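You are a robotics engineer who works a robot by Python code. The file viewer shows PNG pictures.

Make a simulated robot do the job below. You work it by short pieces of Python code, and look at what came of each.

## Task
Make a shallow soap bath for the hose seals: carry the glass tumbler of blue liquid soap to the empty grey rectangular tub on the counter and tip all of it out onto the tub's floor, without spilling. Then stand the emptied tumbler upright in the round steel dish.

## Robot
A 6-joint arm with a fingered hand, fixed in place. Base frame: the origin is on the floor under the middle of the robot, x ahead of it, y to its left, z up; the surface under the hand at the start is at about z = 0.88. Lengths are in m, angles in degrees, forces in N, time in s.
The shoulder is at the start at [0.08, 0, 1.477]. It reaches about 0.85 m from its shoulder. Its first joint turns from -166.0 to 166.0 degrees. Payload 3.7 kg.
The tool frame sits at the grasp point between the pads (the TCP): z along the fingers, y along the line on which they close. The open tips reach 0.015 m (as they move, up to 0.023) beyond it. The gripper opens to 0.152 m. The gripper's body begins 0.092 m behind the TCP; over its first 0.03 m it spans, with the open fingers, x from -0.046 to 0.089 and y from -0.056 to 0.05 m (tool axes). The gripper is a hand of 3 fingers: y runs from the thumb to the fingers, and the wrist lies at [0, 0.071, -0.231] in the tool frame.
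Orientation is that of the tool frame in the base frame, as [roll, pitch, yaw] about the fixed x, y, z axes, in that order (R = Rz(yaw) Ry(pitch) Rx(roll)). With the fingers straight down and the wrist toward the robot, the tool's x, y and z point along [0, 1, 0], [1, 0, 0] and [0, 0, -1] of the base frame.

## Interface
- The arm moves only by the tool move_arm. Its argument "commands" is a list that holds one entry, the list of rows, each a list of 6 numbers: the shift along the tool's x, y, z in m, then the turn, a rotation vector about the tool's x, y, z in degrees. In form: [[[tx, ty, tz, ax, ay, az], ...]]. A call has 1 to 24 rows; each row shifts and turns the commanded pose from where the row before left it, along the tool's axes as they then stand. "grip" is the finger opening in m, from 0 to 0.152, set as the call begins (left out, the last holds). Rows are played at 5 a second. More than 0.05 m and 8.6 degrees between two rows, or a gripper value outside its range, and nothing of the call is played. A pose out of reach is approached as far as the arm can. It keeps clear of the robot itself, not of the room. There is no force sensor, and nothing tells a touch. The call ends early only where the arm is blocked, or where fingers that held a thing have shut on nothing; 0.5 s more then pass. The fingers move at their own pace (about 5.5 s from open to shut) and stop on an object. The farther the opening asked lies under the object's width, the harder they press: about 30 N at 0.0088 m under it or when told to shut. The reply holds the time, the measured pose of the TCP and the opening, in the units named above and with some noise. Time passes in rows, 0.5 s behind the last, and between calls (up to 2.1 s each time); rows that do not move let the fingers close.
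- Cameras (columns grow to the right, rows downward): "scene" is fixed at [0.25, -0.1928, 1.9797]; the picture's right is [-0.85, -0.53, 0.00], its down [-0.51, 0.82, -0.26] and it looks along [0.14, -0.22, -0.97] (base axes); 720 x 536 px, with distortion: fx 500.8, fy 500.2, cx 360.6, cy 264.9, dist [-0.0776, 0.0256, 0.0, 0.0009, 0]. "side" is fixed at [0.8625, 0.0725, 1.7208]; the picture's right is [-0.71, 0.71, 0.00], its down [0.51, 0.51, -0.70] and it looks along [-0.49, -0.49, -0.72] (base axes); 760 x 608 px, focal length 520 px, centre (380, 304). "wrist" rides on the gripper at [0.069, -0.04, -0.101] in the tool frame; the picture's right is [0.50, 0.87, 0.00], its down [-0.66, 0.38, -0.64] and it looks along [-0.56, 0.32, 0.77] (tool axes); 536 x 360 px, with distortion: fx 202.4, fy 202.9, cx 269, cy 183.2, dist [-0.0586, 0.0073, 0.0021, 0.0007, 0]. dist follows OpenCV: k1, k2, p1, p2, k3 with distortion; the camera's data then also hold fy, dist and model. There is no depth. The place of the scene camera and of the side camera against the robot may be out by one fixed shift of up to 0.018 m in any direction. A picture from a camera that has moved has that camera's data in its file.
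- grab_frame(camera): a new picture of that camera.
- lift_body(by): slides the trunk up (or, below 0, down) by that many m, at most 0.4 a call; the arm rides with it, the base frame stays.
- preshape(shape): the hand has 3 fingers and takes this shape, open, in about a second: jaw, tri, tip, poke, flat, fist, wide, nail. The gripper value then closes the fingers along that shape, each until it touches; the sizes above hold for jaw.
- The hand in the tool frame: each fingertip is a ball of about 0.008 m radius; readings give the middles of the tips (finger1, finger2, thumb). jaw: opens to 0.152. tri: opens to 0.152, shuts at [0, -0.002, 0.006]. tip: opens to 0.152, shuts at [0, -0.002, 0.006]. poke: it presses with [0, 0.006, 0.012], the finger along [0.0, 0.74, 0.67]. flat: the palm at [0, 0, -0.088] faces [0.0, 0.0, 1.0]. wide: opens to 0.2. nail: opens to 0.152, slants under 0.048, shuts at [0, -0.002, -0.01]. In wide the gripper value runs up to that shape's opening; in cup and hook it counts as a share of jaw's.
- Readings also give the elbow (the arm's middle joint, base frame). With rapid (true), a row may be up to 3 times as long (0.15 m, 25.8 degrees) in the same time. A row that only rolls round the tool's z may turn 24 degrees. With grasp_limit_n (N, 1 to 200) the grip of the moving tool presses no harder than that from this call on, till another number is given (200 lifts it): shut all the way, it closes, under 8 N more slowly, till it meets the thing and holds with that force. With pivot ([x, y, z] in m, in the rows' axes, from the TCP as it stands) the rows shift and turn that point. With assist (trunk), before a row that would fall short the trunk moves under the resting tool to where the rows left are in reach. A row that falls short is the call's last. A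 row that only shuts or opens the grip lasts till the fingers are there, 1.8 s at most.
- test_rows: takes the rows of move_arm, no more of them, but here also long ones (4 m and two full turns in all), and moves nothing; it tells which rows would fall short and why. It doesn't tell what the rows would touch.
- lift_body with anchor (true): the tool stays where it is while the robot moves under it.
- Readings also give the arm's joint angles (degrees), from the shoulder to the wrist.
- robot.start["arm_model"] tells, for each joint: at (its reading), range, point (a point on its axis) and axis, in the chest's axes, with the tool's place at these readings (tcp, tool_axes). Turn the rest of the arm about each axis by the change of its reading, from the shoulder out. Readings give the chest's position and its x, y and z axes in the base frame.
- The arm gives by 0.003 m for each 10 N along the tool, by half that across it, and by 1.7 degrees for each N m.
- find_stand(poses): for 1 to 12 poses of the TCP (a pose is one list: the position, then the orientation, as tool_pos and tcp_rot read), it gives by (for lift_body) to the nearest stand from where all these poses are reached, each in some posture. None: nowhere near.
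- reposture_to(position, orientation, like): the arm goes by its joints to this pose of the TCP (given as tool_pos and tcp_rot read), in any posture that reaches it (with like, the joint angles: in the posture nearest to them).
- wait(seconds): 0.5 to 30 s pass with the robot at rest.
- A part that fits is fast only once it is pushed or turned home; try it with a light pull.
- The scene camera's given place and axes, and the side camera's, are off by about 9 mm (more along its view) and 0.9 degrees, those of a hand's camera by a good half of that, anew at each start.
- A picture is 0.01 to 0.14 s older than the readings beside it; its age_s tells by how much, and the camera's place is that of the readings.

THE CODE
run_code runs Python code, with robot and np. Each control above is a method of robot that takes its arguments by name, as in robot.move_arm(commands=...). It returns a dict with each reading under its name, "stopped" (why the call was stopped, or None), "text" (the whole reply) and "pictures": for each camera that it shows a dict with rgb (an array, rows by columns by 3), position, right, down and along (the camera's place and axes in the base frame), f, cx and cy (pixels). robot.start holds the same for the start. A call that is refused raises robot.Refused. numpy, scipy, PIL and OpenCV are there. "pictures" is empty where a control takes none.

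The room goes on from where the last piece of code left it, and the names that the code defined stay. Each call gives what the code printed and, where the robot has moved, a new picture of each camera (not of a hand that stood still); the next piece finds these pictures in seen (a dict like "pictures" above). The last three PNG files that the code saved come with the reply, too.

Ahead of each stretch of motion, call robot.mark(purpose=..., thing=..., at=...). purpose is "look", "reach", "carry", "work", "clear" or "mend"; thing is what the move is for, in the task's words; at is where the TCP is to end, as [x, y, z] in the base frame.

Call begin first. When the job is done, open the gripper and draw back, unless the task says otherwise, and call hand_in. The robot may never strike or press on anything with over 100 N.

Request:
begin()

```text
The code runs in /workdir/runs/start0.
t: 0.0
tool_pos: [0.3182, -0.5142, 1.1727]
tcp_rot: [180.0, 0.0, 89.9]
finger_gap: 0.1517
shape: jaw
fingertips: [[0.073, 0.0418, 0.0063], [-0.0724, 0.0416, 0.0057], [-0.0001, -0.0831, 0.0062]]
joint angles: [59.0, 72.1, 0.0, 25.1, -37.5, -115.2, -69.9]
elbow: [0.2551, -0.288, 1.4023]
trunk travel left (down, up): [-0.837, 0.003]
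chest position: [-0.0003, -0.0003, 1.4767]
chest axes: [[1.0, 0.0, 0.0], [0.0, 1.0, 0.0002], [0.0, -0.0002, 1.0]]
at 0 s; pictures: scene, wrist, side
```

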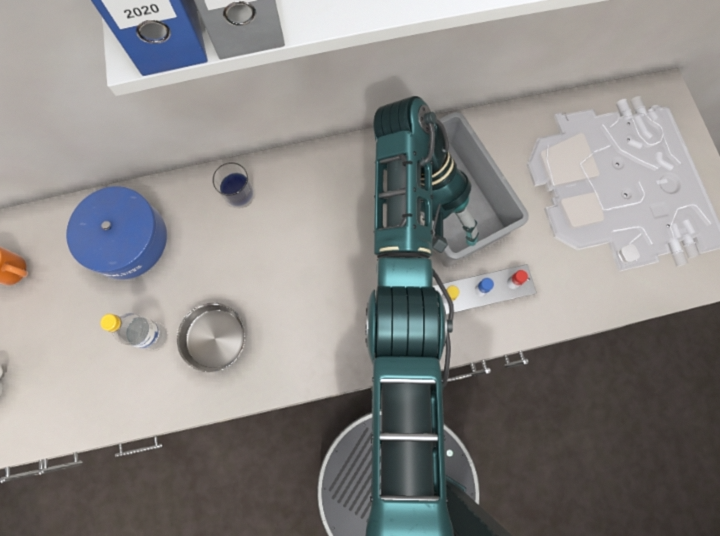

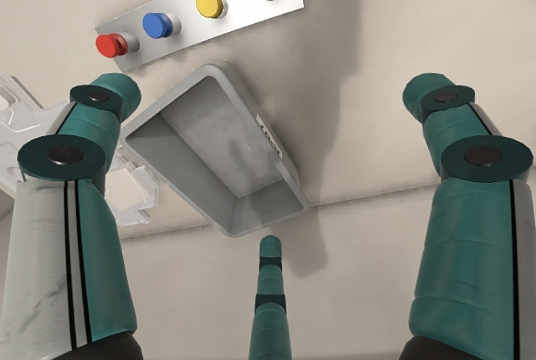

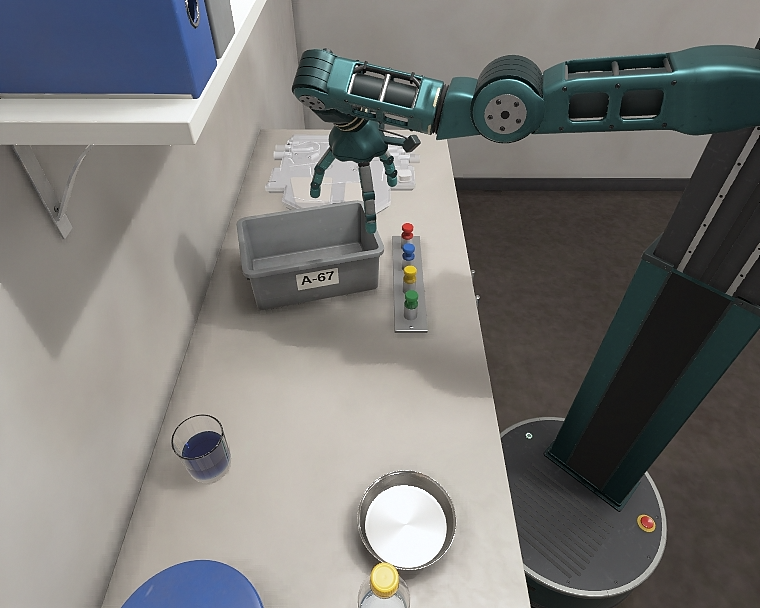

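```python
import json, cv2
from PIL import Image
S=robot.start
for k,v in S.items():
    if k!='pictures': print(k, v)
for c,p in S['pictures'].items():
    print(c,{k:v for k,v in p.items() if k!='rgb'})
def crop(p,box,s,name):
    im=Image.fromarray(p['rgb']).crop(box)
    im=im.resize((im.width*s,im.height*s),Image.BICUBIC); im.save(name)
P0=S['pictures']
crop(P0['side'],(150,390,260,500),8,'a.png')
crop(P0['scene'],(190,140,280,230),10,'b.png')
crop(P0['side'],(220,180,440,340),4,'c.png')
```

```text
stopped None
text t: 0.0
tool_pos: [0.3182, -0.5142, 1.1727]
tcp_rot: [180.0, 0.0, 89.9]
finger_gap: 0.1517
shape: jaw
fingertips: [[0.073, 0.0418, 0.0063], [-0.0724, 0.0416, 0.0057], [-0.0001, -0.0831, 0.0062]]
joint angles: [59.0, 72.1, 0.0, 25.1, -37.5, -115.2, -69.9]
elbow: [0.2551, -0.288, 1.4023]
trunk travel left (down, up): [-0.837, 0.003]
chest position: [-0.0003, -0.0003, 1.4767]
chest axes: [[1.0, 0.0, 0.0], [0.0, 1.0, 0.0002], [0.0, -0.0002, 1.0]]
t 0.0
tool_pos [0.3182, -0.5142, 1.1727]
tcp_rot [180.0, 0.0, 89.9]
finger_gap 0.1517
shape jaw
fingertips [[0.073, 0.0418, 0.0063], [-0.0724, 0.0416, 0.0057], [-0.0001, -0.0831, 0.0062]]
joint angles [59.0, 72.1, 0.0, 25.1, -37.5, -115.2, -69.9]
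elbow [0.2551, -0.288, 1.4023]
trunk travel left (down, up) [-0.837, 0.003]
chest position [-0.0003, -0.0003, 1.4767]
chest axes [[1.0, 0.0, 0.0], [0.0, 1.0, 0.0002], [0.0, -0.0002, 1.0]]
arm_model {'at': [58.97, 72.1, 0.0, 25.14, -37.49, -115.17, -69.92], 'range': [[-164.0, 164.0], [-66.0, 124.0], [0.0, 0.0], [2.0, 147.0], [-164.0, 164.0], [-115.0, 55.0], [-172.0, 172.0]], 'point': [[0.08, 0.0003, 0.0983], [0.08, 0.0003, 0.0001], [0.1302, -0.0832, -0.0314], [0.253, -0.2873, -0.0714], [0.2981, -0.3622, -0.0956], [0.3891, -0.5135, -0.0731], [0.3441, -0.5135, -0.1268]], 'axis': [[0.0, -0.0002, -1.0], [-0.8569, -0.5155, 0.0001], [0.0, 0.0, 0.0], [-0.8569, -0.5155, 0.0001], [0.5114, -0.85, 0.1263], [-0.7195, -0.3431, 0.6038], [-0.6428, -0.0002, -0.766]], 'slides': [False, False, False, False, False, False, False], 'tcp': [0.3184, -0.5136, -0.3037], 'tool_axes': [[0.0, 1.0, -0.0003], [1.0, 0.0, 0.0], [0.0, -0.0003, -1.0]]}
scene {'position': array([ 0.25  , -0.1928,  1.9797]), 'right': array([-0.8466, -0.5322,  0.    ]), 'down': array([-0.5141,  0.818 , -0.258 ]), 'along': array([ 0.1373, -0.2184, -0.9662]), 'f': 500.8, 'cx': 360.6, 'cy': 264.9, 'fy': 500.2, 'dist': array([-0.0776,  0.0256,  0.    ,  0.0009,  0.    ]), 'model': 'radial', 'age_s': 0.088}
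wrist {'position': array([ 0.2778, -0.4453,  1.2731]), 'right': array([8.657e-01, 5.006e-01, 1.000e-04]), 'down': array([ 0.3832, -0.6629,  0.6432]), 'along': array([ 0.3221, -0.5567, -0.7657]), 'f': 202.4, 'cx': 269.0, 'cy': 183.2, 'fy': 202.9, 'dist': array([-0.0586,  0.0073,  0.0021,  0.0007,  0.    ]), 'model': 'radial', 'age_s': 0.077}
side {'position': array([0.8625, 0.0725, 1.7208]), 'right': array([-0.7055,  0.7087,  0.    ]), 'down': array([ 0.5073,  0.5051, -0.6982]), 'along': array([-0.4948, -0.4926, -0.7159]), 'f': 519.6, 'cx': 380.0, 'cy': 304.0, 'age_s': 0.097}
at 0 s; pictures: a.png, b.png, c.png
```

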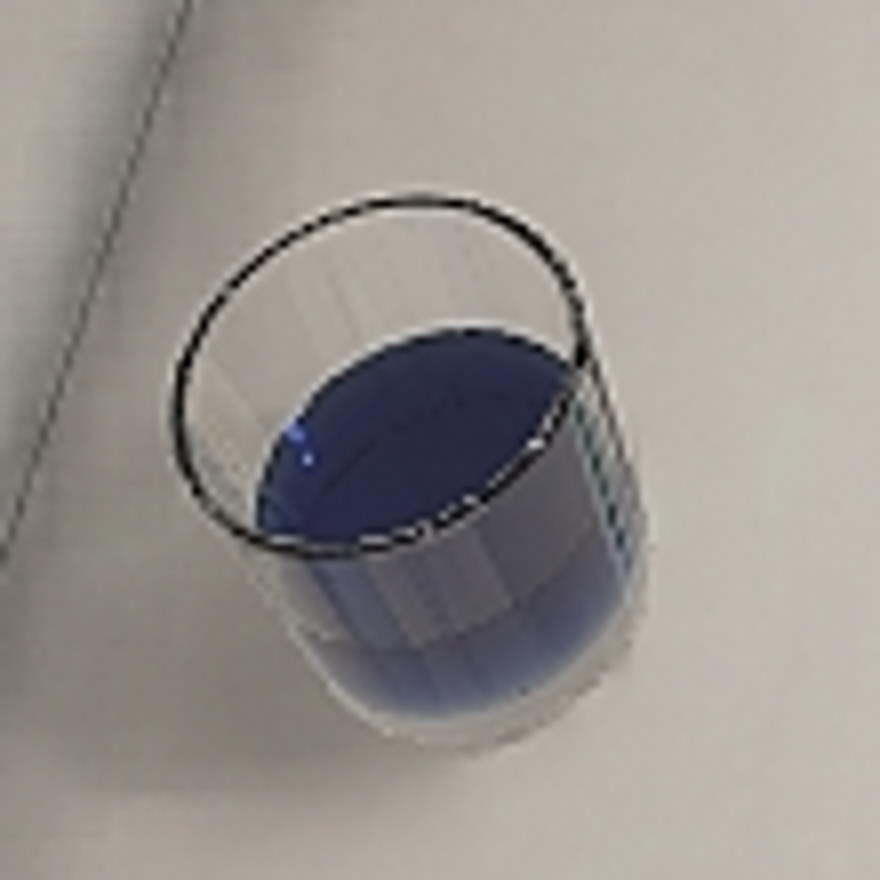

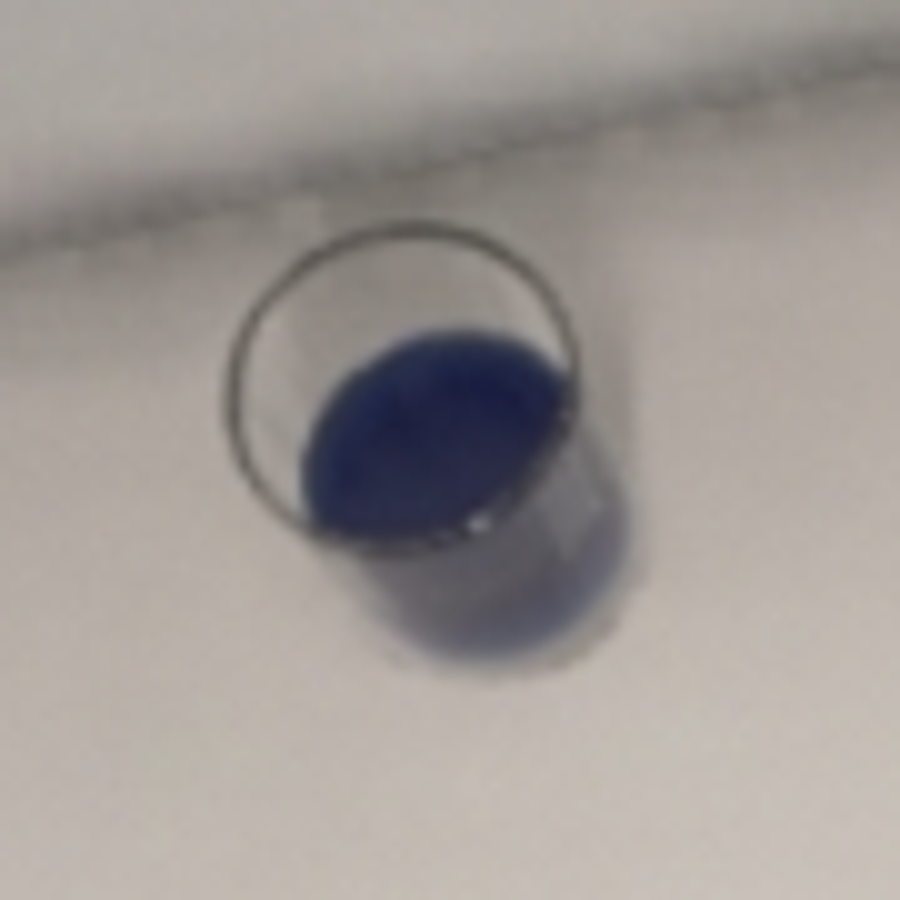

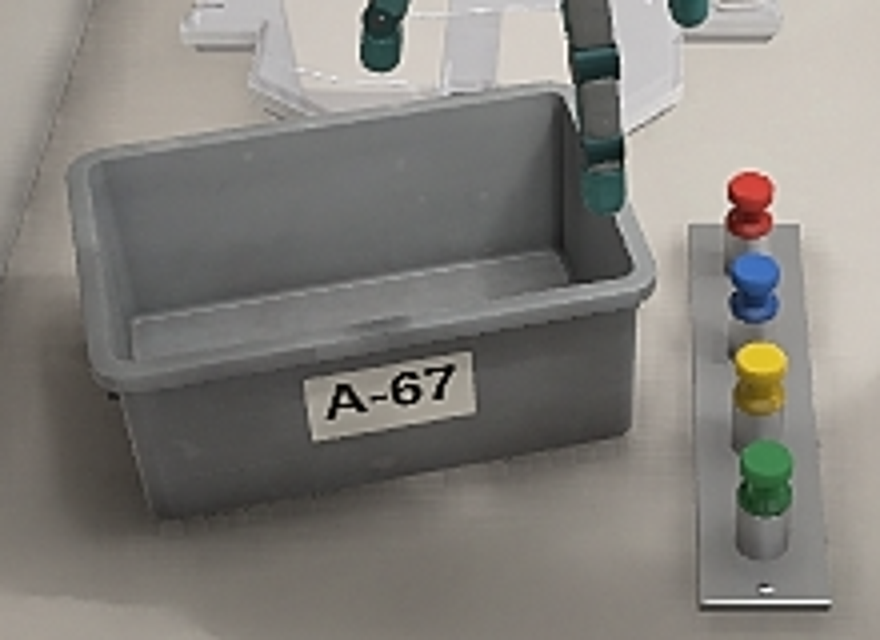

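```python
from scipy.spatial.transform import Rotation as Rot
from scipy.optimize import least_squares
np.set_printoptions(precision=4,suppress=True)
def Kd(p):
    K=np.array([[p['f'],0,p['cx']],[0,p.get('fy',p['f']),p['cy']],[0,0,1.]])
    return K,np.array(p.get('dist',np.zeros(5)),float)
def Rc(p): return np.array([p['right'],p['down'],p['along']],float).T
def ray(p,uv):
    K,d=Kd(p)
    n=cv2.undistortPointsIter(np.array([[uv]],float),K,d,None,None,(3,50,1e-9))[0,0]
    v=Rc(p)@np.array([n[0],n[1],1]); return np.array(p['position'],float),v/np.linalg.norm(v)
def onz(p,uv,z):
    o,v=ray(p,uv); return o+v*(z-o[2])/v[2]
def proj(p,X):
    X=np.atleast_2d(X).astype(float); K,d=Kd(p)
    c=(X-p['position'])@Rc(p)
    return cv2.projectPoints(c,np.zeros(3),np.zeros(3),K,d)[0][:,0]
def tri(obs):
    A=np.zeros((3,3));b=np.zeros(3);rs=[]
    for p,uv in obs:
        o,v=ray(p,uv);M=np.eye(3)-np.outer(v,v);A+=M;b+=M@o;rs.append((o,M))
    X=np.linalg.solve(A,b)
    return X,[round(float(np.linalg.norm(M@(X-o))),4) for o,M in rs]
crop(P0['scene'],(410,90,570,320),4,'a.png')
crop(P0['wrist'],(80,0,330,250),4,'b.png')
crop(P0['side'],(330,440,490,608),6,'c.png')
```

```text
at 0 s; pictures: a.png, b.png, c.png
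```

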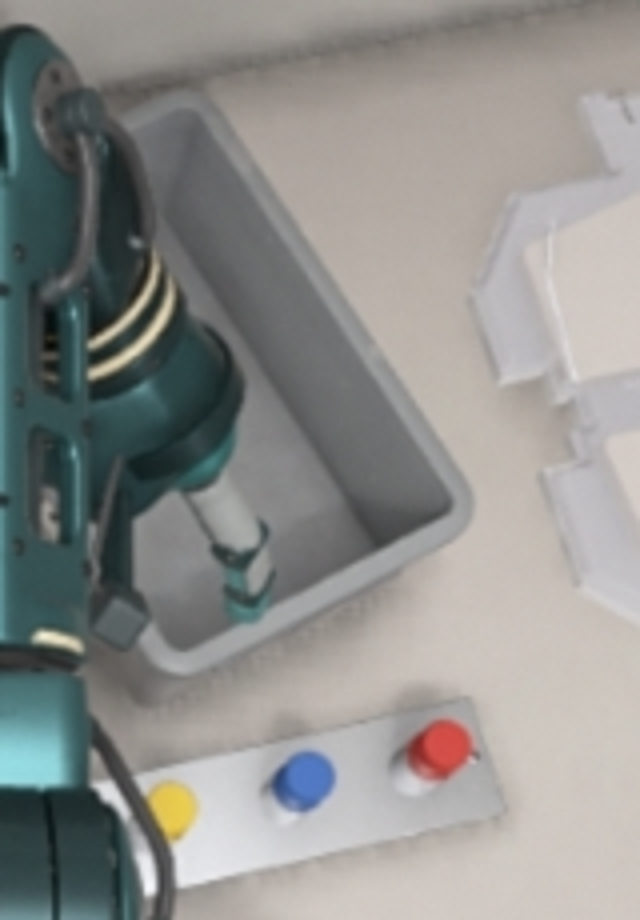

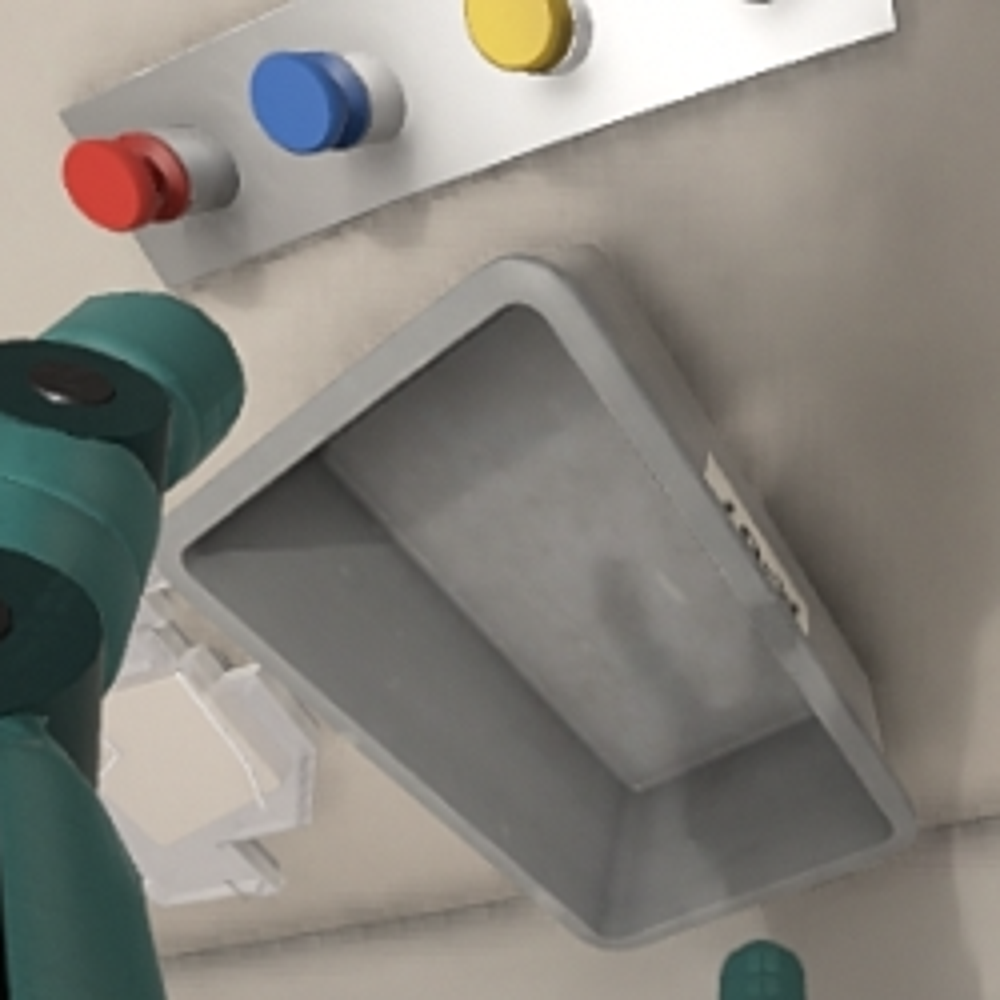

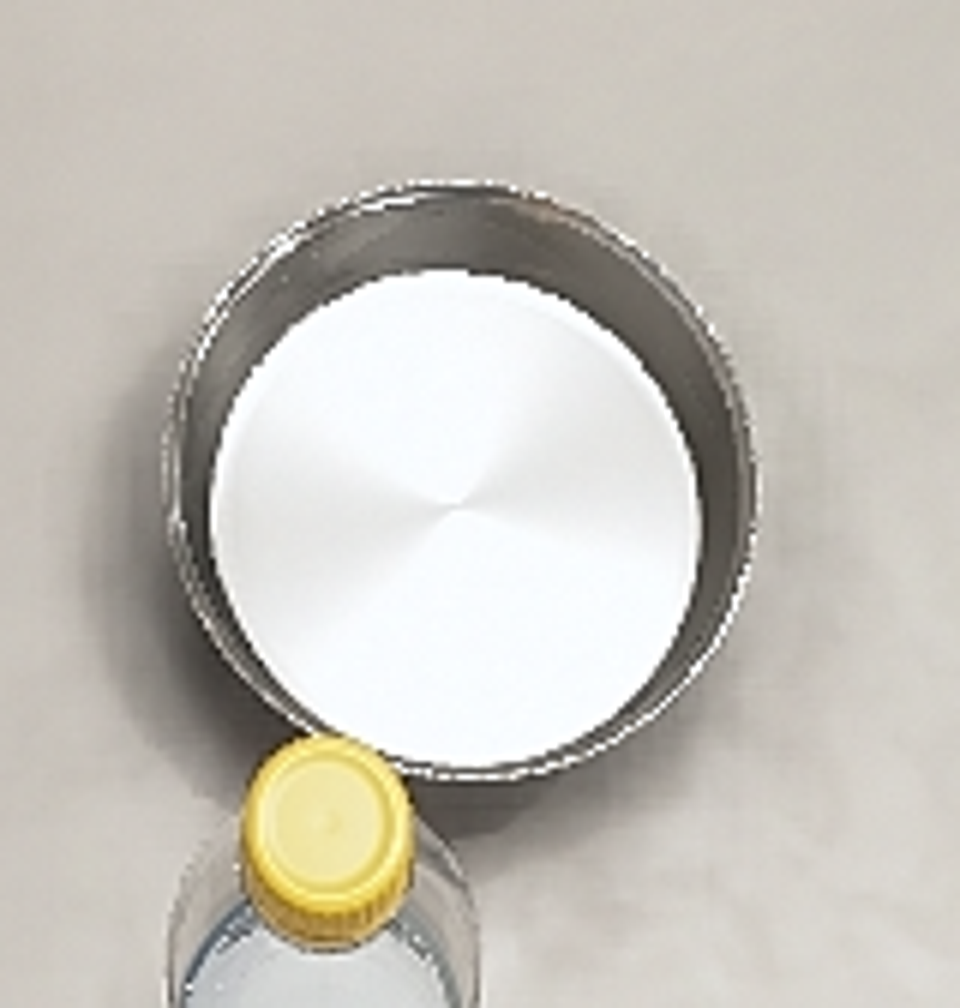

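```python
sc,sd,wr=P0['scene'],P0['side'],P0['wrist']
def U(box,s): return lambda x,y:(box[0]+x/s-0.5,box[1]+y/s-0.5)
a=U((410,90),4); w=U((80,0),4); s=U((220,180),4)
pts={
'red':[(sc,a(443,745)),(wr,w(104,185)),(sd,s(750,186))],
'blue':[(sc,a(307,778)),(wr,w(292,102)),(sd,s(755,270))],
'yellow':[(sc,a(171,808)),(wr,w(515,17)),(sd,s(761,361))],
'tub_in_far_front':[(sc,a(455,510)),(wr,w(181,555)),(sd,s(560,92))],
'tub_in_near_front':[(sc,a(178,652)),(wr,w(522,302)),(sd,s(634,279))],
'tub_in_far_back':[(sc,a(190,107)),(wr,w(603,938)),(sd,s(88,165))],
'tub_in_near_back':[(wr,w(896,833)),(sd,s(113,365))],
'plate1':[(sc,a(470,697)),(wr,w(170,290)),(sd,s(690,225))],
'plate2':[(sc,a(507,815)),(wr,w(61,113)),(sd,s(799,225))],
'plate3':[(wr,w(897,31)),(sd,s(701,602))],
'floor_far_back':[(wr,w(637,790)),(sd,s(135,319))],
'floor_far_front':[(wr,w(322,455)),(sd,s(560,252))],
'glassrim':[(sc,U((190,140),10)(402,390)),(sd,U((150,390),8)(381,376))],
'cap':[(sc,(109.5,322)),(sd,U((330,440),6)(327,820))],
'dishc':[(sc,(214,339)),(sd,U((330,440),6)(455,508))],
'shelfcorner_top':[(sc,(108,85)),(sd,(191,122))],
'shelfcorner_bot':[(sc,(115,95)),(sd,(195,144))],
}
for k,v in pts.items(): print(k,*tri(v), '| sc-sd', tri([o for o in v if o[0] is not wr])[0] if len(v)==3 else '')
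R0=Rot.from_euler('xyz',S['tcp_rot'],degrees=True).as_matrix()
tips=np.array(S['fingertips'])@R0.T+S['tool_pos']
for c in P0: print(c,proj(P0[c],tips))
for uv in [(101,607),(174,390),(262,130)]: print('wall',onz(sd,uv,0.88))
for uv in [(0,209),(230,156),(680,68)]: print('wall',onz(sc,uv,0.88))
for uv in [(530,607),(449,145)]: print('front',onz(sd,uv,0.88))
crop(sd,(280,30,460,250),5,'a.png')
crop(sc,(80,280,270,390),5,'b.png')
```

```text
red [ 0.0994 -0.5829  0.958 ] [0.0025, 0.0083, 0.0093] | sc-sd [ 0.0984 -0.5896  0.9536]
blue [ 0.1527 -0.5291  0.9566] [0.003, 0.0082, 0.0096] | sc-sd [ 0.1514 -0.5363  0.9502]
yellow [ 0.207  -0.4753  0.9563] [0.0048, 0.0084, 0.0089] | sc-sd [ 0.2042 -0.4839  0.9467]
tub_in_far_front [ 0.1569 -0.6872  0.9978] [0.0025, 0.0075, 0.01] | sc-sd [ 0.1592 -0.6886  1.0019]
tub_in_near_front [ 0.2438 -0.5384  0.9962] [0.0023, 0.0081, 0.0082] | sc-sd [ 0.2437 -0.5442  0.9934]
tub_in_far_back [ 0.3955 -0.8299  0.9936] [0.0078, 0.0031, 0.0106] | sc-sd [ 0.396  -0.8285  0.9976]
tub_in_near_back [ 0.4896 -0.676   0.9978] [0.0078, 0.0078] | sc-sd 
plate1 [ 0.0883 -0.6428  0.8874] [0.0023, 0.0087, 0.009] | sc-sd [ 0.0878 -0.649   0.885 ]
plate2 [ 0.0408 -0.5919  0.8904] [0.0035, 0.0078, 0.0088] | sc-sd [ 0.0384 -0.5989  0.8853]
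plate3 [ 0.3191 -0.4127  0.896 ] [0.0084, 0.0084] | sc-sd 
floor_far_back [ 0.3978 -0.8195  0.8853] [0.0078, 0.0078] | sc-sd 
floor_far_front [ 0.166  -0.6855  0.8854] [0.0067, 0.0067] | sc-sd 
glassrim [ 0.7579 -0.4457  0.9526] [0.0085, 0.0085] | sc-sd 
cap [ 0.7195 -0.0589  1.0674] [0.0033, 0.0033] | sc-sd 
dishc [ 0.5957 -0.1292  0.8678] [0.0044, 0.0044] | sc-sd 
shelfcorner_top [ 0.6748 -0.3315  1.5079] [0.0083, 0.0083] | sc-sd 
shelfcorner_bot [ 0.6763 -0.3314  1.4881] [0.0086, 0.0086] | sc-sd 
scene [[383.4349 235.6443]
 [426.3491 169.9498]
 [467.9682 238.3918]]
wrist [[404.2666 109.9501]
 [269.1173 244.892 ]
 [137.6203 110.9878]]
side [[374.3983 230.3997]
 [319.7828 196.1297]
 [394.0134 185.3002]]
wall [ 0.9971 -0.3607  0.88  ]
wall [ 0.7299 -0.6252  0.88  ]
wall [-0.0173 -1.3623  0.88  ]
wall [ 1.2258 -0.0929  0.88  ]
wall [ 0.8222 -0.5048  0.88  ]
wall [-0.0215 -1.3483  0.88  ]
front [0.5611 0.0774 0.88  ]
front [-0.3825 -0.8533  0.88  ]
at 0 s; pictures: a.png, b.png
```

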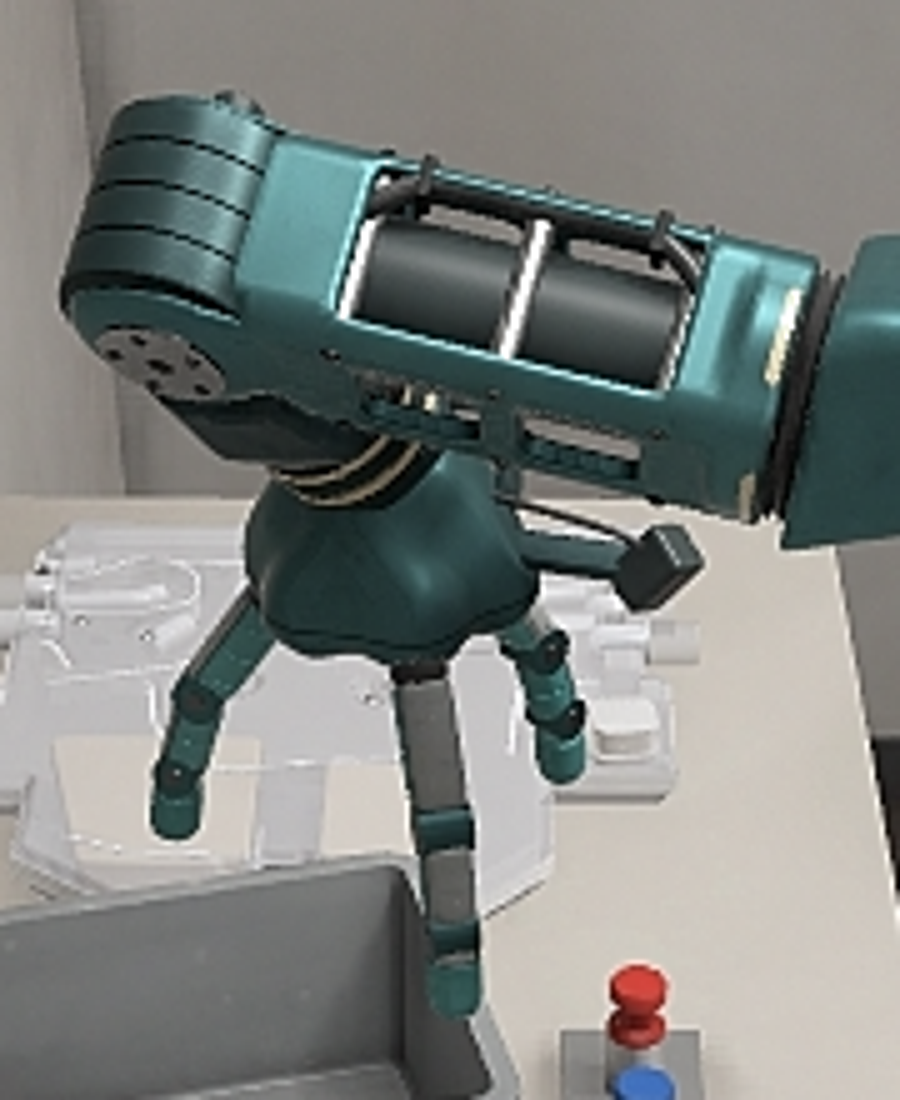

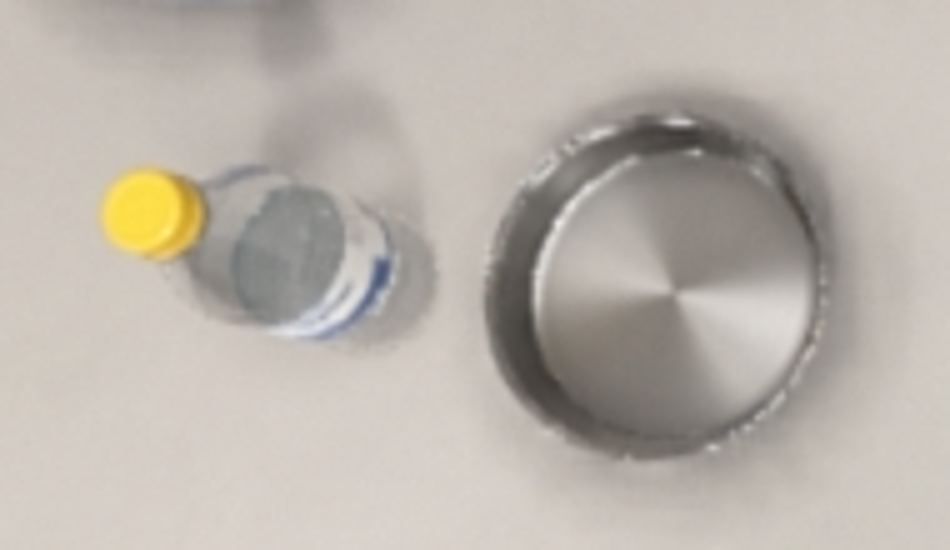

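```python
def avg(cam,n=6):
    fr=[robot.grab_frame(camera=cam) for _ in range(n)]
    p=dict(fr[-1]['pictures'][cam]); p['rgb']=np.mean([f['pictures'][cam]['rgb'] for f in fr],0).round().astype(np.uint8)
    return p,fr[-1]
sc,r=avg('scene'); sd,r=avg('side'); wr,r=avg('wrist')
print(r['text'])
crop(sd,(160,400,245,495),11,'a.png')
crop(sc,(200,150,265,215),15,'b.png')
crop(sd,(295,120,425,240),8,'c.png')
```

```text
taken
at 0 s; pictures: a.png, b.png, c.png
```

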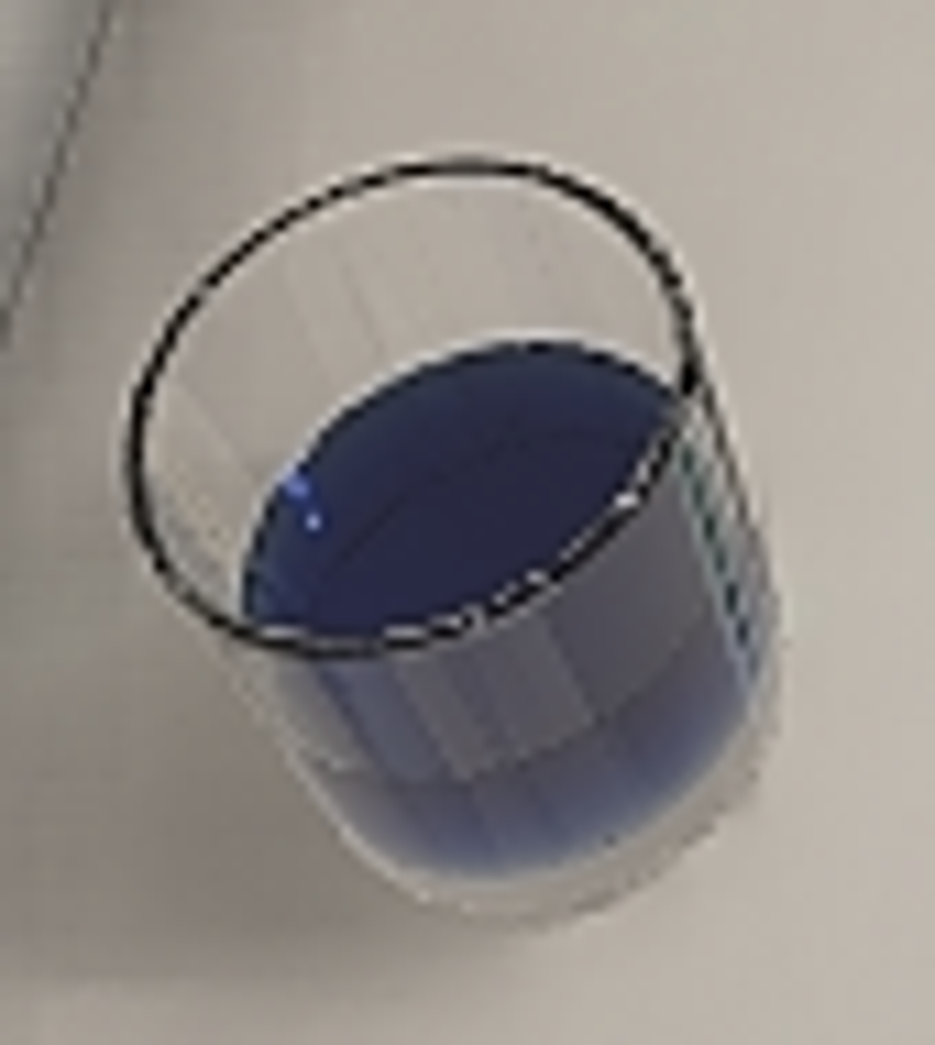

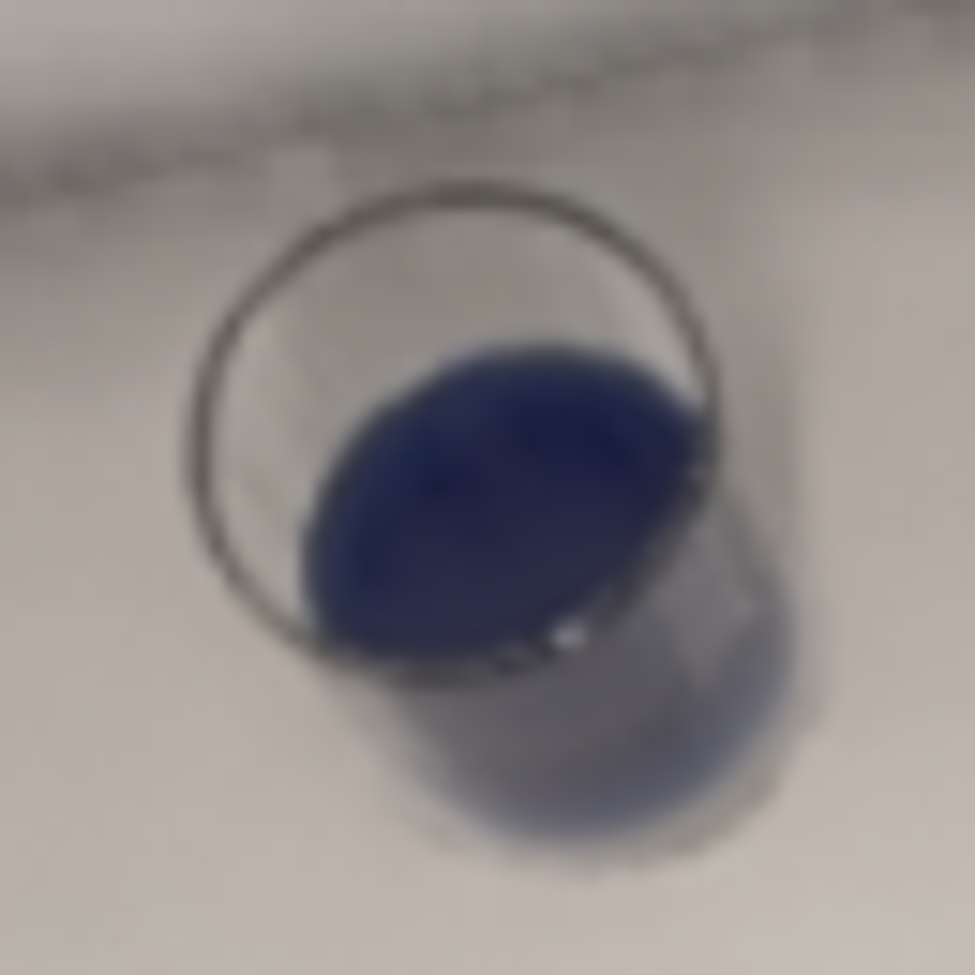

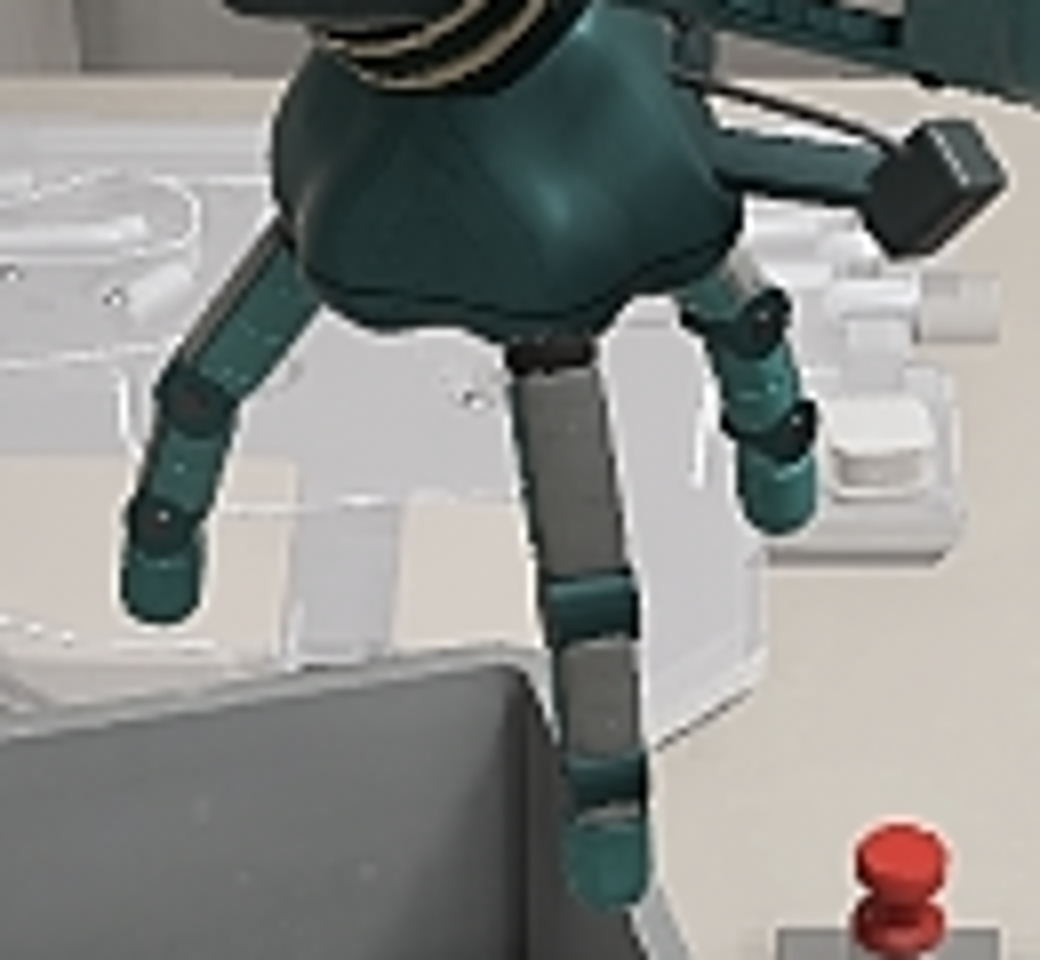

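```python
def corr(p,c):
    q=dict(p); R=Rc(p); Rn=R@Rot.from_rotvec(c[3:6]).as_matrix()
    q['position']=np.array(p['position'])+R@c[:3]; q['right'],q['down'],q['along']=Rn.T; return q
ga=U((160,400),11); gb=U((200,150),15); hc=U((295,120),8); dd=U((330,440),6); de=U((80,280),5)
cams0={'sc':P0['scene'],'sd':P0['side'],'wr':P0['wrist']}
camid={'sc':0,'sd':1,'wr':2}
def nm(p): return [k for k,v in cams0.items() if v is p][0]
PT={k:[(nm(p),uv) for p,uv in v] for k,v in pts.items() if k not in('glassrim',)}
PT['cap'][0]=('sc',de(142,210)); PT['dishc'][0]=('sc',de(675,295))
known=[('sd',hc(607,868),tips[0]),('sd',hc(160,587),tips[1]),('sd',hc(777,497),tips[2]),('sc',a(248,603),tips[2])]
CIR={'rim':[('sd',ga(*x)) for x in [(465,166),(350,187),(250,245),(170,345),(135,455),(160,565),(230,630),(330,650),(450,630),(560,565),(650,470),(690,370),(675,285),(610,205),(540,175)]]+
 [('sc',gb(*x)) for x in [(465,195),(330,230),(240,320),(200,440),(225,560),(310,645),(430,678),(560,640),(660,550),(712,430),(680,310),(590,222)]],
 'base':[('sd',ga(*x)) for x in [(400,897),(450,917),(520,925),(600,908),(680,862),(745,795),(778,720)]]+[('sc',gb(*x)) for x in [(500,860),(590,878),(690,860),(770,795),(815,710)]],
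 'liq':[('sd',ga(*x)) for x in [(530,340),(420,362),(320,425),(255,530),(243,600),(640,365),(680,395),(470,778),(590,735),(690,640),(380,778)]]+[('sc',gb(*x)) for x in [(540,345),(420,380),(335,470),(305,560),(650,375)]],
 'liqb':[('sd',ga(*x)) for x in [(400,855),(490,878),(580,858),(670,802),(735,725)]]+[('sc',gb(*x)) for x in [(575,840),(690,805),(775,715),(795,640)]],
 'dishrim':[('sd',dd(*x)) for x in [(460,180),(290,230),(185,375),(163,480),(200,620),(290,725),(480,780),(640,725),(740,595),(762,480),(720,340),(610,222)]]+[('sc',de(*x)) for x in [(660,112),(545,160),(487,280),(520,400),(650,460),(770,415),(830,290),(790,165)]],
 'dishfl':[('sd',dd(*x)) for x in [(450,270),(290,330),(210,510),(280,685),(460,765),(630,690),(700,520),(620,335)]]+[('sc',de(*x)) for x in [(675,152),(570,200),(533,300),(575,400),(670,437),(813,290)]],
}
def cams(x): return {k:corr(cams0[k],x[6*camid[k]:6*camid[k]+6]) for k in cams0}
def circres(C,obs,c,z,r): return [ (np.linalg.norm(onz(C[k],uv,z)[:2]-c)-r)*C[k]['f']/np.linalg.norm(C[k]['position']-np.r_[c,z]) for k,uv in obs]
def BA():
    names=list(PT)
    x0=np.r_[np.zeros(18),[0.88, .758,-.446,.09,.041,.037,.05,.036,.014,.034, .596,-.129,.045,.075,.065],np.concatenate([tri([(cams0[k],uv) for k,uv in PT[n]])[0] for n in names])]
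    def f(x):
        C=cams(x); res=[]
        for i,(sp,sr) in enumerate([(.01,.6),(.01,.6),(.003,.35)]):
            res+=list(x[6*i:6*i+3]/sp)+list(np.degrees(x[6*i+3:6*i+6])/sr)
        zt,gx,gy,H,Rr,Rb,hl,rl,hb,rb,dx,dy,dh,dr,df=x[18:33]
        res.append((zt-.88)/.003); res.append((hb-.014)/.006); res.append((rl-(Rb+(Rr+.001-Rb)*hl/H-.003))/.001); res.append((rb-(Rb+(Rr+.001-Rb)*hb/H-.003))/.001)
        X=dict(zip(names,x[33:].reshape(-1,3)))
        for n in names:
            for k,uv in PT[n]: res+=list((proj(C[k],X[n])[0]-uv)/(1.5 if n[:3] in('tub','she','flo') else .6))
        for k,uv,Y in known: res+=list((proj(C[k],Y)[0]-uv)/.7)
        for n in names:
            if n.startswith('plate'): res.append((X[n][2]-zt-.004)/.002)
            if n.startswith('floor'): res.append((X[n][2]-zt-.004)/.002)
            if n.startswith('tub_in'): res.append((X[n][2]-X['tub_in_far_front'][2])/.0005)
        res+=list((X['dishc']-[dx,dy,zt+.002])/.001)
        g=np.array([gx,gy]); d=np.array([dx,dy])
        res+=list(np.array(circres(C,CIR['rim'],g,zt+H,Rr))/.5)+circres(C,CIR['base'],g,zt,Rb)+circres(C,CIR['liq'],g,zt+hl,rl)+circres(C,CIR['liqb'],g,zt+hb,rb)
        res+=circres(C,CIR['dishrim'],d,zt+dh,dr)+circres(C,CIR['dishfl'],d,zt+.003,df)
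        return np.array(res)
    so=least_squares(f,x0,loss='soft_l1',x_scale=0.01); x=so.x
    sg=np.sqrt(np.diag(np.linalg.inv(so.jac.T@so.jac)))
    print('cost',so.cost,len(so.fun))
    for i in range(3): print(x[6*i:6*i+3],np.degrees(x[6*i+3:6*i+6]))
    for n,v,e in zip('zt,gx,gy,H,Rr,Rb,hl,rl,hb,rb,dx,dy,dh,dr,df'.split(','),x[18:33],sg[18:33]): print(n,round(v,4),round(e,4))
    X=dict(zip(names,x[33:].reshape(-1,3)))
    for n in names: print(n,X[n])
    return x,X
xb,XP=BA(); C=cams(xb)
nn=np.array([.7071,-.7071,0])
for uv in [(101,607),(174,390),(262,130)]: q=onz(C['sd'],uv,xb[18]); print('wall',q,q@nn)
for uv in [(0,209),(230,156),(680,68)]: q=onz(C['sc'],uv,xb[18]); print('wall',q,q@nn)
for uv in [(530,607),(449,145)]: q=onz(C['sd'],uv,xb[18]); print('front',q,q@nn)
```

```text
cost 22.79649952252066 220
[ 0.0005  0.0028 -0.0038] [ 0.3432 -0.4489  0.0588]
[0.0052 0.0042 0.016 ] [ 0.0966  0.0981 -0.1173]
[0.0013 0.005  0.008 ] [-0.1785 -0.1219 -0.0967]
zt 0.8873 0.0034
gx 0.7543 0.0045
gy -0.434 0.003
H 0.0849 0.0021
Rr 0.0387 0.0004
Rb 0.0383 0.0011
hl 0.04 0.0024
rl 0.0359 0.0006
hb 0.0098 0.0028
rb 0.0355 0.0013
dx 0.5965 0.0037
dy -0.1265 0.0043
dh 0.0319 0.0023
dr 0.0753 0.0008
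df 0.0633 0.0008
red [ 0.1042 -0.582   0.9583]
blue [ 0.1562 -0.5292  0.9554]
yellow [ 0.2107 -0.4757  0.954 ]
tub_in_far_front [ 0.1632 -0.6824  1.0011]
tub_in_near_front [ 0.2483 -0.5361  1.0011]
tub_in_far_back [ 0.3974 -0.8196  1.0011]
tub_in_near_back [ 0.4857 -0.6703  1.0011]
plate1 [ 0.0949 -0.6398  0.8912]
plate2 [ 0.0466 -0.5916  0.8906]
plate3 [ 0.3188 -0.4151  0.8916]
floor_far_back [ 0.3967 -0.8099  0.8916]
floor_far_front [ 0.171  -0.681   0.8913]
cap [ 0.7181 -0.0554  1.0929]
dishc [ 0.5967 -0.1262  0.8894]
shelfcorner_top [ 0.6756 -0.3246  1.5061]
shelfcorner_bot [ 0.6771 -0.3245  1.4869]
wall [ 0.9817 -0.3506  0.8873] 0.9421012030302492
wall [ 0.7216 -0.6087  0.8873] 0.9406269794917269
wall [-0.0079 -1.3298  0.8873] 0.934751140391339
wall [ 1.2387 -0.0896  0.8873] 0.9392039022337186
wall [ 0.8317 -0.5028  0.8873] 0.9435569251311704
wall [-0.0105 -1.3404  0.8873] 0.9403725808988355
front [0.5566 0.0757 0.8873] 0.340057211865736
front [-0.3666 -0.8347  0.8873] 0.3309456498232017
at 0 s; pictures: none, as the robot has not moved
```

```python
AM=S['arm_model']; q_at=np.array(AM['at']); AP=np.array(AM['point']); AA=np.array(AM['axis']); RNG=np.array(AM['range'])
IDX=[0,1,3,4,5,6]
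Rt0=np.array(AM['tool_axes']).T; pt0=np.array(AM['tcp'])
def fk(q,h):
    R=np.eye(3); t=np.array([0,0,h],float); P=[]
    for i in range(7):
        P.append(R@AP[i]+t)
        if i==2: continue
        Ri=Rot.from_rotvec(AA[i]/np.linalg.norm(AA[i])*np.radians(q[i]-q_at[i])).as_matrix()
        t=t+R@(AP[i]-Ri@AP[i]); R=R@Ri
    return R@pt0+t,R@Rt0,np.array(P)
def ik(p,R,h,q0):
    def f(x):
        q=np.zeros(7);q[IDX]=x; a,B,_=fk(q,h)
        return np.r_[(a-p),0.25*Rot.from_matrix(B@R.T).as_rotvec(),1e-6*(x-np.array(q0)[IDX])]
    lo=RNG[IDX,0].copy(); lo[2]=14; hi=RNG[IDX,1]
    so=least_squares(f,np.clip(np.array(q0,float)[IDX],lo+.01,hi-.01),bounds=(lo,hi),xtol=1e-10,ftol=1e-12,gtol=1e-14)
    q=np.zeros(7);q[IDX]=so.x; return q,np.linalg.norm(so.fun[:6])
def Rg(az,th):
    az,th=np.radians([az,th]); u=np.array([np.cos(az),np.sin(az),0]); Z=np.array([0,0,1.])
    z=u*np.sin(th)-Z*np.cos(th); y=-u*np.cos(th)-Z*np.sin(th); return np.array([np.cross(y,z),y,z]).T
def eul(R): return list(map(float,Rot.from_matrix(R).as_euler('xyz',degrees=True)))
def grasp(g,ztop,Rad,az,th,s=0.006,zt=0.014):
    t=np.radians(th); r=0.054
    for _ in range(50):
        tu=Rad-(r-.008)*np.cos(t)-(zt-s)*np.sin(t); fu=tu-r/2*np.cos(t)+zt*np.sin(t)
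        r=.5*r+.5*np.sqrt((Rad+.008)**2-fu**2)/.866
    tz=ztop-(r-.008)*np.sin(t)+(zt-s)*np.cos(t); fz=tz-r/2*np.sin(t)-zt*np.cos(t)
    u=np.array([np.cos(np.radians(az)),np.sin(np.radians(az))])
    return np.r_[g+u*tu,tz],Rg(az,th),dict(r=r,fu=fu,fz=fz,tu=tu)
G=np.array([.7543,-.434]); 
for th in (36,38,40,42,45):
    p,R,inf=grasp(G,.972,.04,-32.8,th)
    q,e=ik(p,R,1.09,[33,70,0,30,0,-20,0])
    print(th,p,{k:round(v,4) for k,v in inf.items()},q.round(1),round(e,4),fk(q,1.09)[2][[3,5]].ravel())
    print(robot.find_stand(poses=[list(map(float,p))+eul(R)])['text'])
```

```text
36 [ 0.7534 -0.4334  0.9521] {'r': np.float64(0.0529), 'fu': np.float64(-0.0142), 'fz': np.float64(0.9252), 'tu': np.float64(-0.0011)} [ 33.8  84.4   0.   14.    8.  -22.3 172. ] 0.0098 [ 0.3653 -0.1904  1.0918  0.5847 -0.3371  1.0954]
by: None
38 [ 0.7538 -0.4336  0.9504] {'r': np.float64(0.0533), 'fu': np.float64(-0.0131), 'fz': np.float64(0.9229), 'tu': np.float64(-0.0007)} [ 33.7  83.8   0.   14.    8.  -20.1 172. ] 0.0092 [ 0.3655 -0.19    1.0879  0.5852 -0.3364  1.0885]
by: None
40 [ 0.7541 -0.4339  0.9487] {'r': np.float64(0.0537), 'fu': np.float64(-0.0118), 'fz': np.float64(0.9207), 'tu': np.float64(-0.0002)} [ 33.6  83.1   0.   14.    8.1 -17.8 172. ] 0.0102 [ 0.3658 -0.1895  1.0838  0.5857 -0.3356  1.0813]
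by: None
42 [ 0.7546 -0.4342  0.9471] {'r': np.float64(0.0541), 'fu': np.float64(-0.0104), 'fz': np.float64(0.9186), 'tu': np.float64(0.0004)} [ 33.5  82.4   0.   14.    8.1 -15.4 172. ] 0.0121 [ 0.366  -0.189   1.0794  0.5862 -0.3346  1.0736]
by: None
45 [ 0.7554 -0.4347  0.9447] {'r': np.float64(0.0546), 'fu': np.float64(-0.0081), 'fz': np.float64(0.9155), 'tu': np.float64(0.0014)} [ 33.3  81.2   0.   14.    8.1 -11.5 172. ] 0.0154 [ 0.3663 -0.188   1.0725  0.5867 -0.3329  1.0613]
by: None
at 0 s; pictures: scene, wrist, side
```

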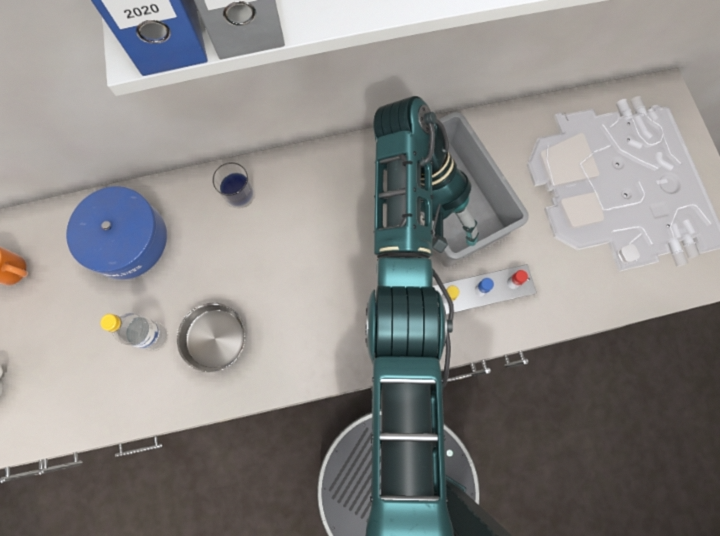

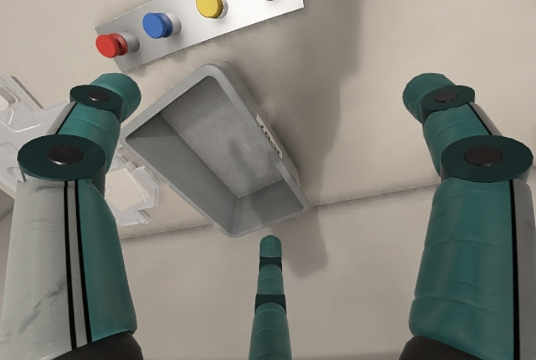

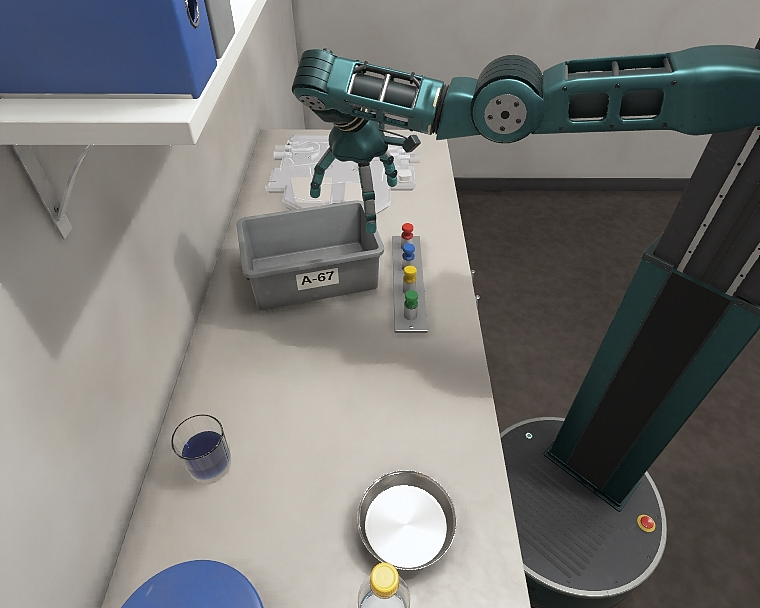

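```python
for az in (-38,-42,-46,-50):
  for th in (40,42,45,48,52):
    p,R,inf=grasp(G,.972,.04,az,th)
    q,e=ik(p,R,1.09,[33,70,0,30,-50,-20,-130])
    W=fk(q,1.09)[2]
    print(az,th,q.round(1),round(e,4),'d',round(np.linalg.norm(W[5]-W[1]),4),W[[3,5],2],robot.find_stand(poses=[list(map(float,p))+eul(R)])['text'])
```

```text
-38 40 [  31.    75.8    0.    30.4  -15.2  -27.1 -165.2] 0.0 d 0.6007 [1.0405 1.0799] by: None
-38 42 [  31.    73.1    0.    34.6  -15.6  -26.7 -165. ] 0.0 d 0.597 [1.0247 1.0711] by: None
-38 45 [  30.9   69.9    0.    39.   -16.9  -24.9 -164. ] 0.0 d 0.5924 [1.006  1.0577] by: None
-38 48 [  30.9   67.4    0.    41.9  -19.   -22.3 -162.1] 0.0 d 0.589 [0.9911 1.0441] by: None
-38 52 [  30.8   64.6    0.    44.   -23.8  -18.  -157.5] 0.0 d 0.5861 [0.9755 1.0258] by: None
-42 40 [  29.7   77.3    0.    26.9  -27.3  -27.1 -153.1] 0.0 d 0.603 [1.0494 1.0799] by: None
-42 42 [  29.6   74.3    0.    31.9  -27.7  -27.2 -153.2] 0.0 d 0.5995 [1.0316 1.0711] by: None
-42 45 [  29.5   70.9    0.    36.7  -29.7  -25.8 -151.7] 0.0 d 0.5949 [1.0118 1.0577] by: None
-42 48 [  29.4   68.3    0.    39.8  -33.   -23.6 -148.8] 0.0 d 0.5915 [0.9963 1.0441] by: None
-42 52 [  29.3   65.5    0.    42.   -40.1  -19.9 -142.1] 0.0 d 0.5888 [0.9805 1.0258] by: None
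-46 40 [  28.4   81.2    0.    18.   -42.8  -26.  -137.1] 0.0 d 0.6067 [1.0727 1.0799] by: None
-46 42 [  28.3   76.6    0.    26.7  -40.5  -27.6 -140.3] 0.0 d 0.6032 [1.0451 1.0711] by: None
-46 45 [  28.2   72.7    0.    32.7  -42.3  -27.  -139.4] 0.0 d 0.5988 [1.0221 1.0577] by: None
-46 48 [  28.    69.9    0.    36.2  -46.2  -25.3 -136.1] 0.0 d 0.5955 [1.0055 1.0441] by: None
-46 52 [  27.9   67.     0.    38.6  -54.4  -22.5 -128.4] 0.0 d 0.5928 [0.989  1.0258] by: None
-50 40 [  27.2   82.8    0.    14.   -53.9  -27.8 -125.4] 0.0038 d 0.6071 [1.0823 1.0788] by: None
-50 42 [  27.    82.1    0.    14.   -58.7  -26.8 -120.9] 0.0009 d 0.6071 [1.0779 1.0709] by: None
-50 45 [  26.8   75.9    0.    25.3  -56.   -28.2 -125.3] 0.0 d 0.604 [1.041  1.0577] by: None
-50 48 [  26.7   72.5    0.    30.2  -59.2  -27.4 -123. ] 0.0 d 0.6008 [1.0207 1.0441] by: None
-50 52 [  26.5   69.4    0.    33.3  -67.3  -25.6 -115.8] 0.0 d 0.5983 [1.0026 1.0258] by: None
at 0 s; pictures: scene, wrist, side
```

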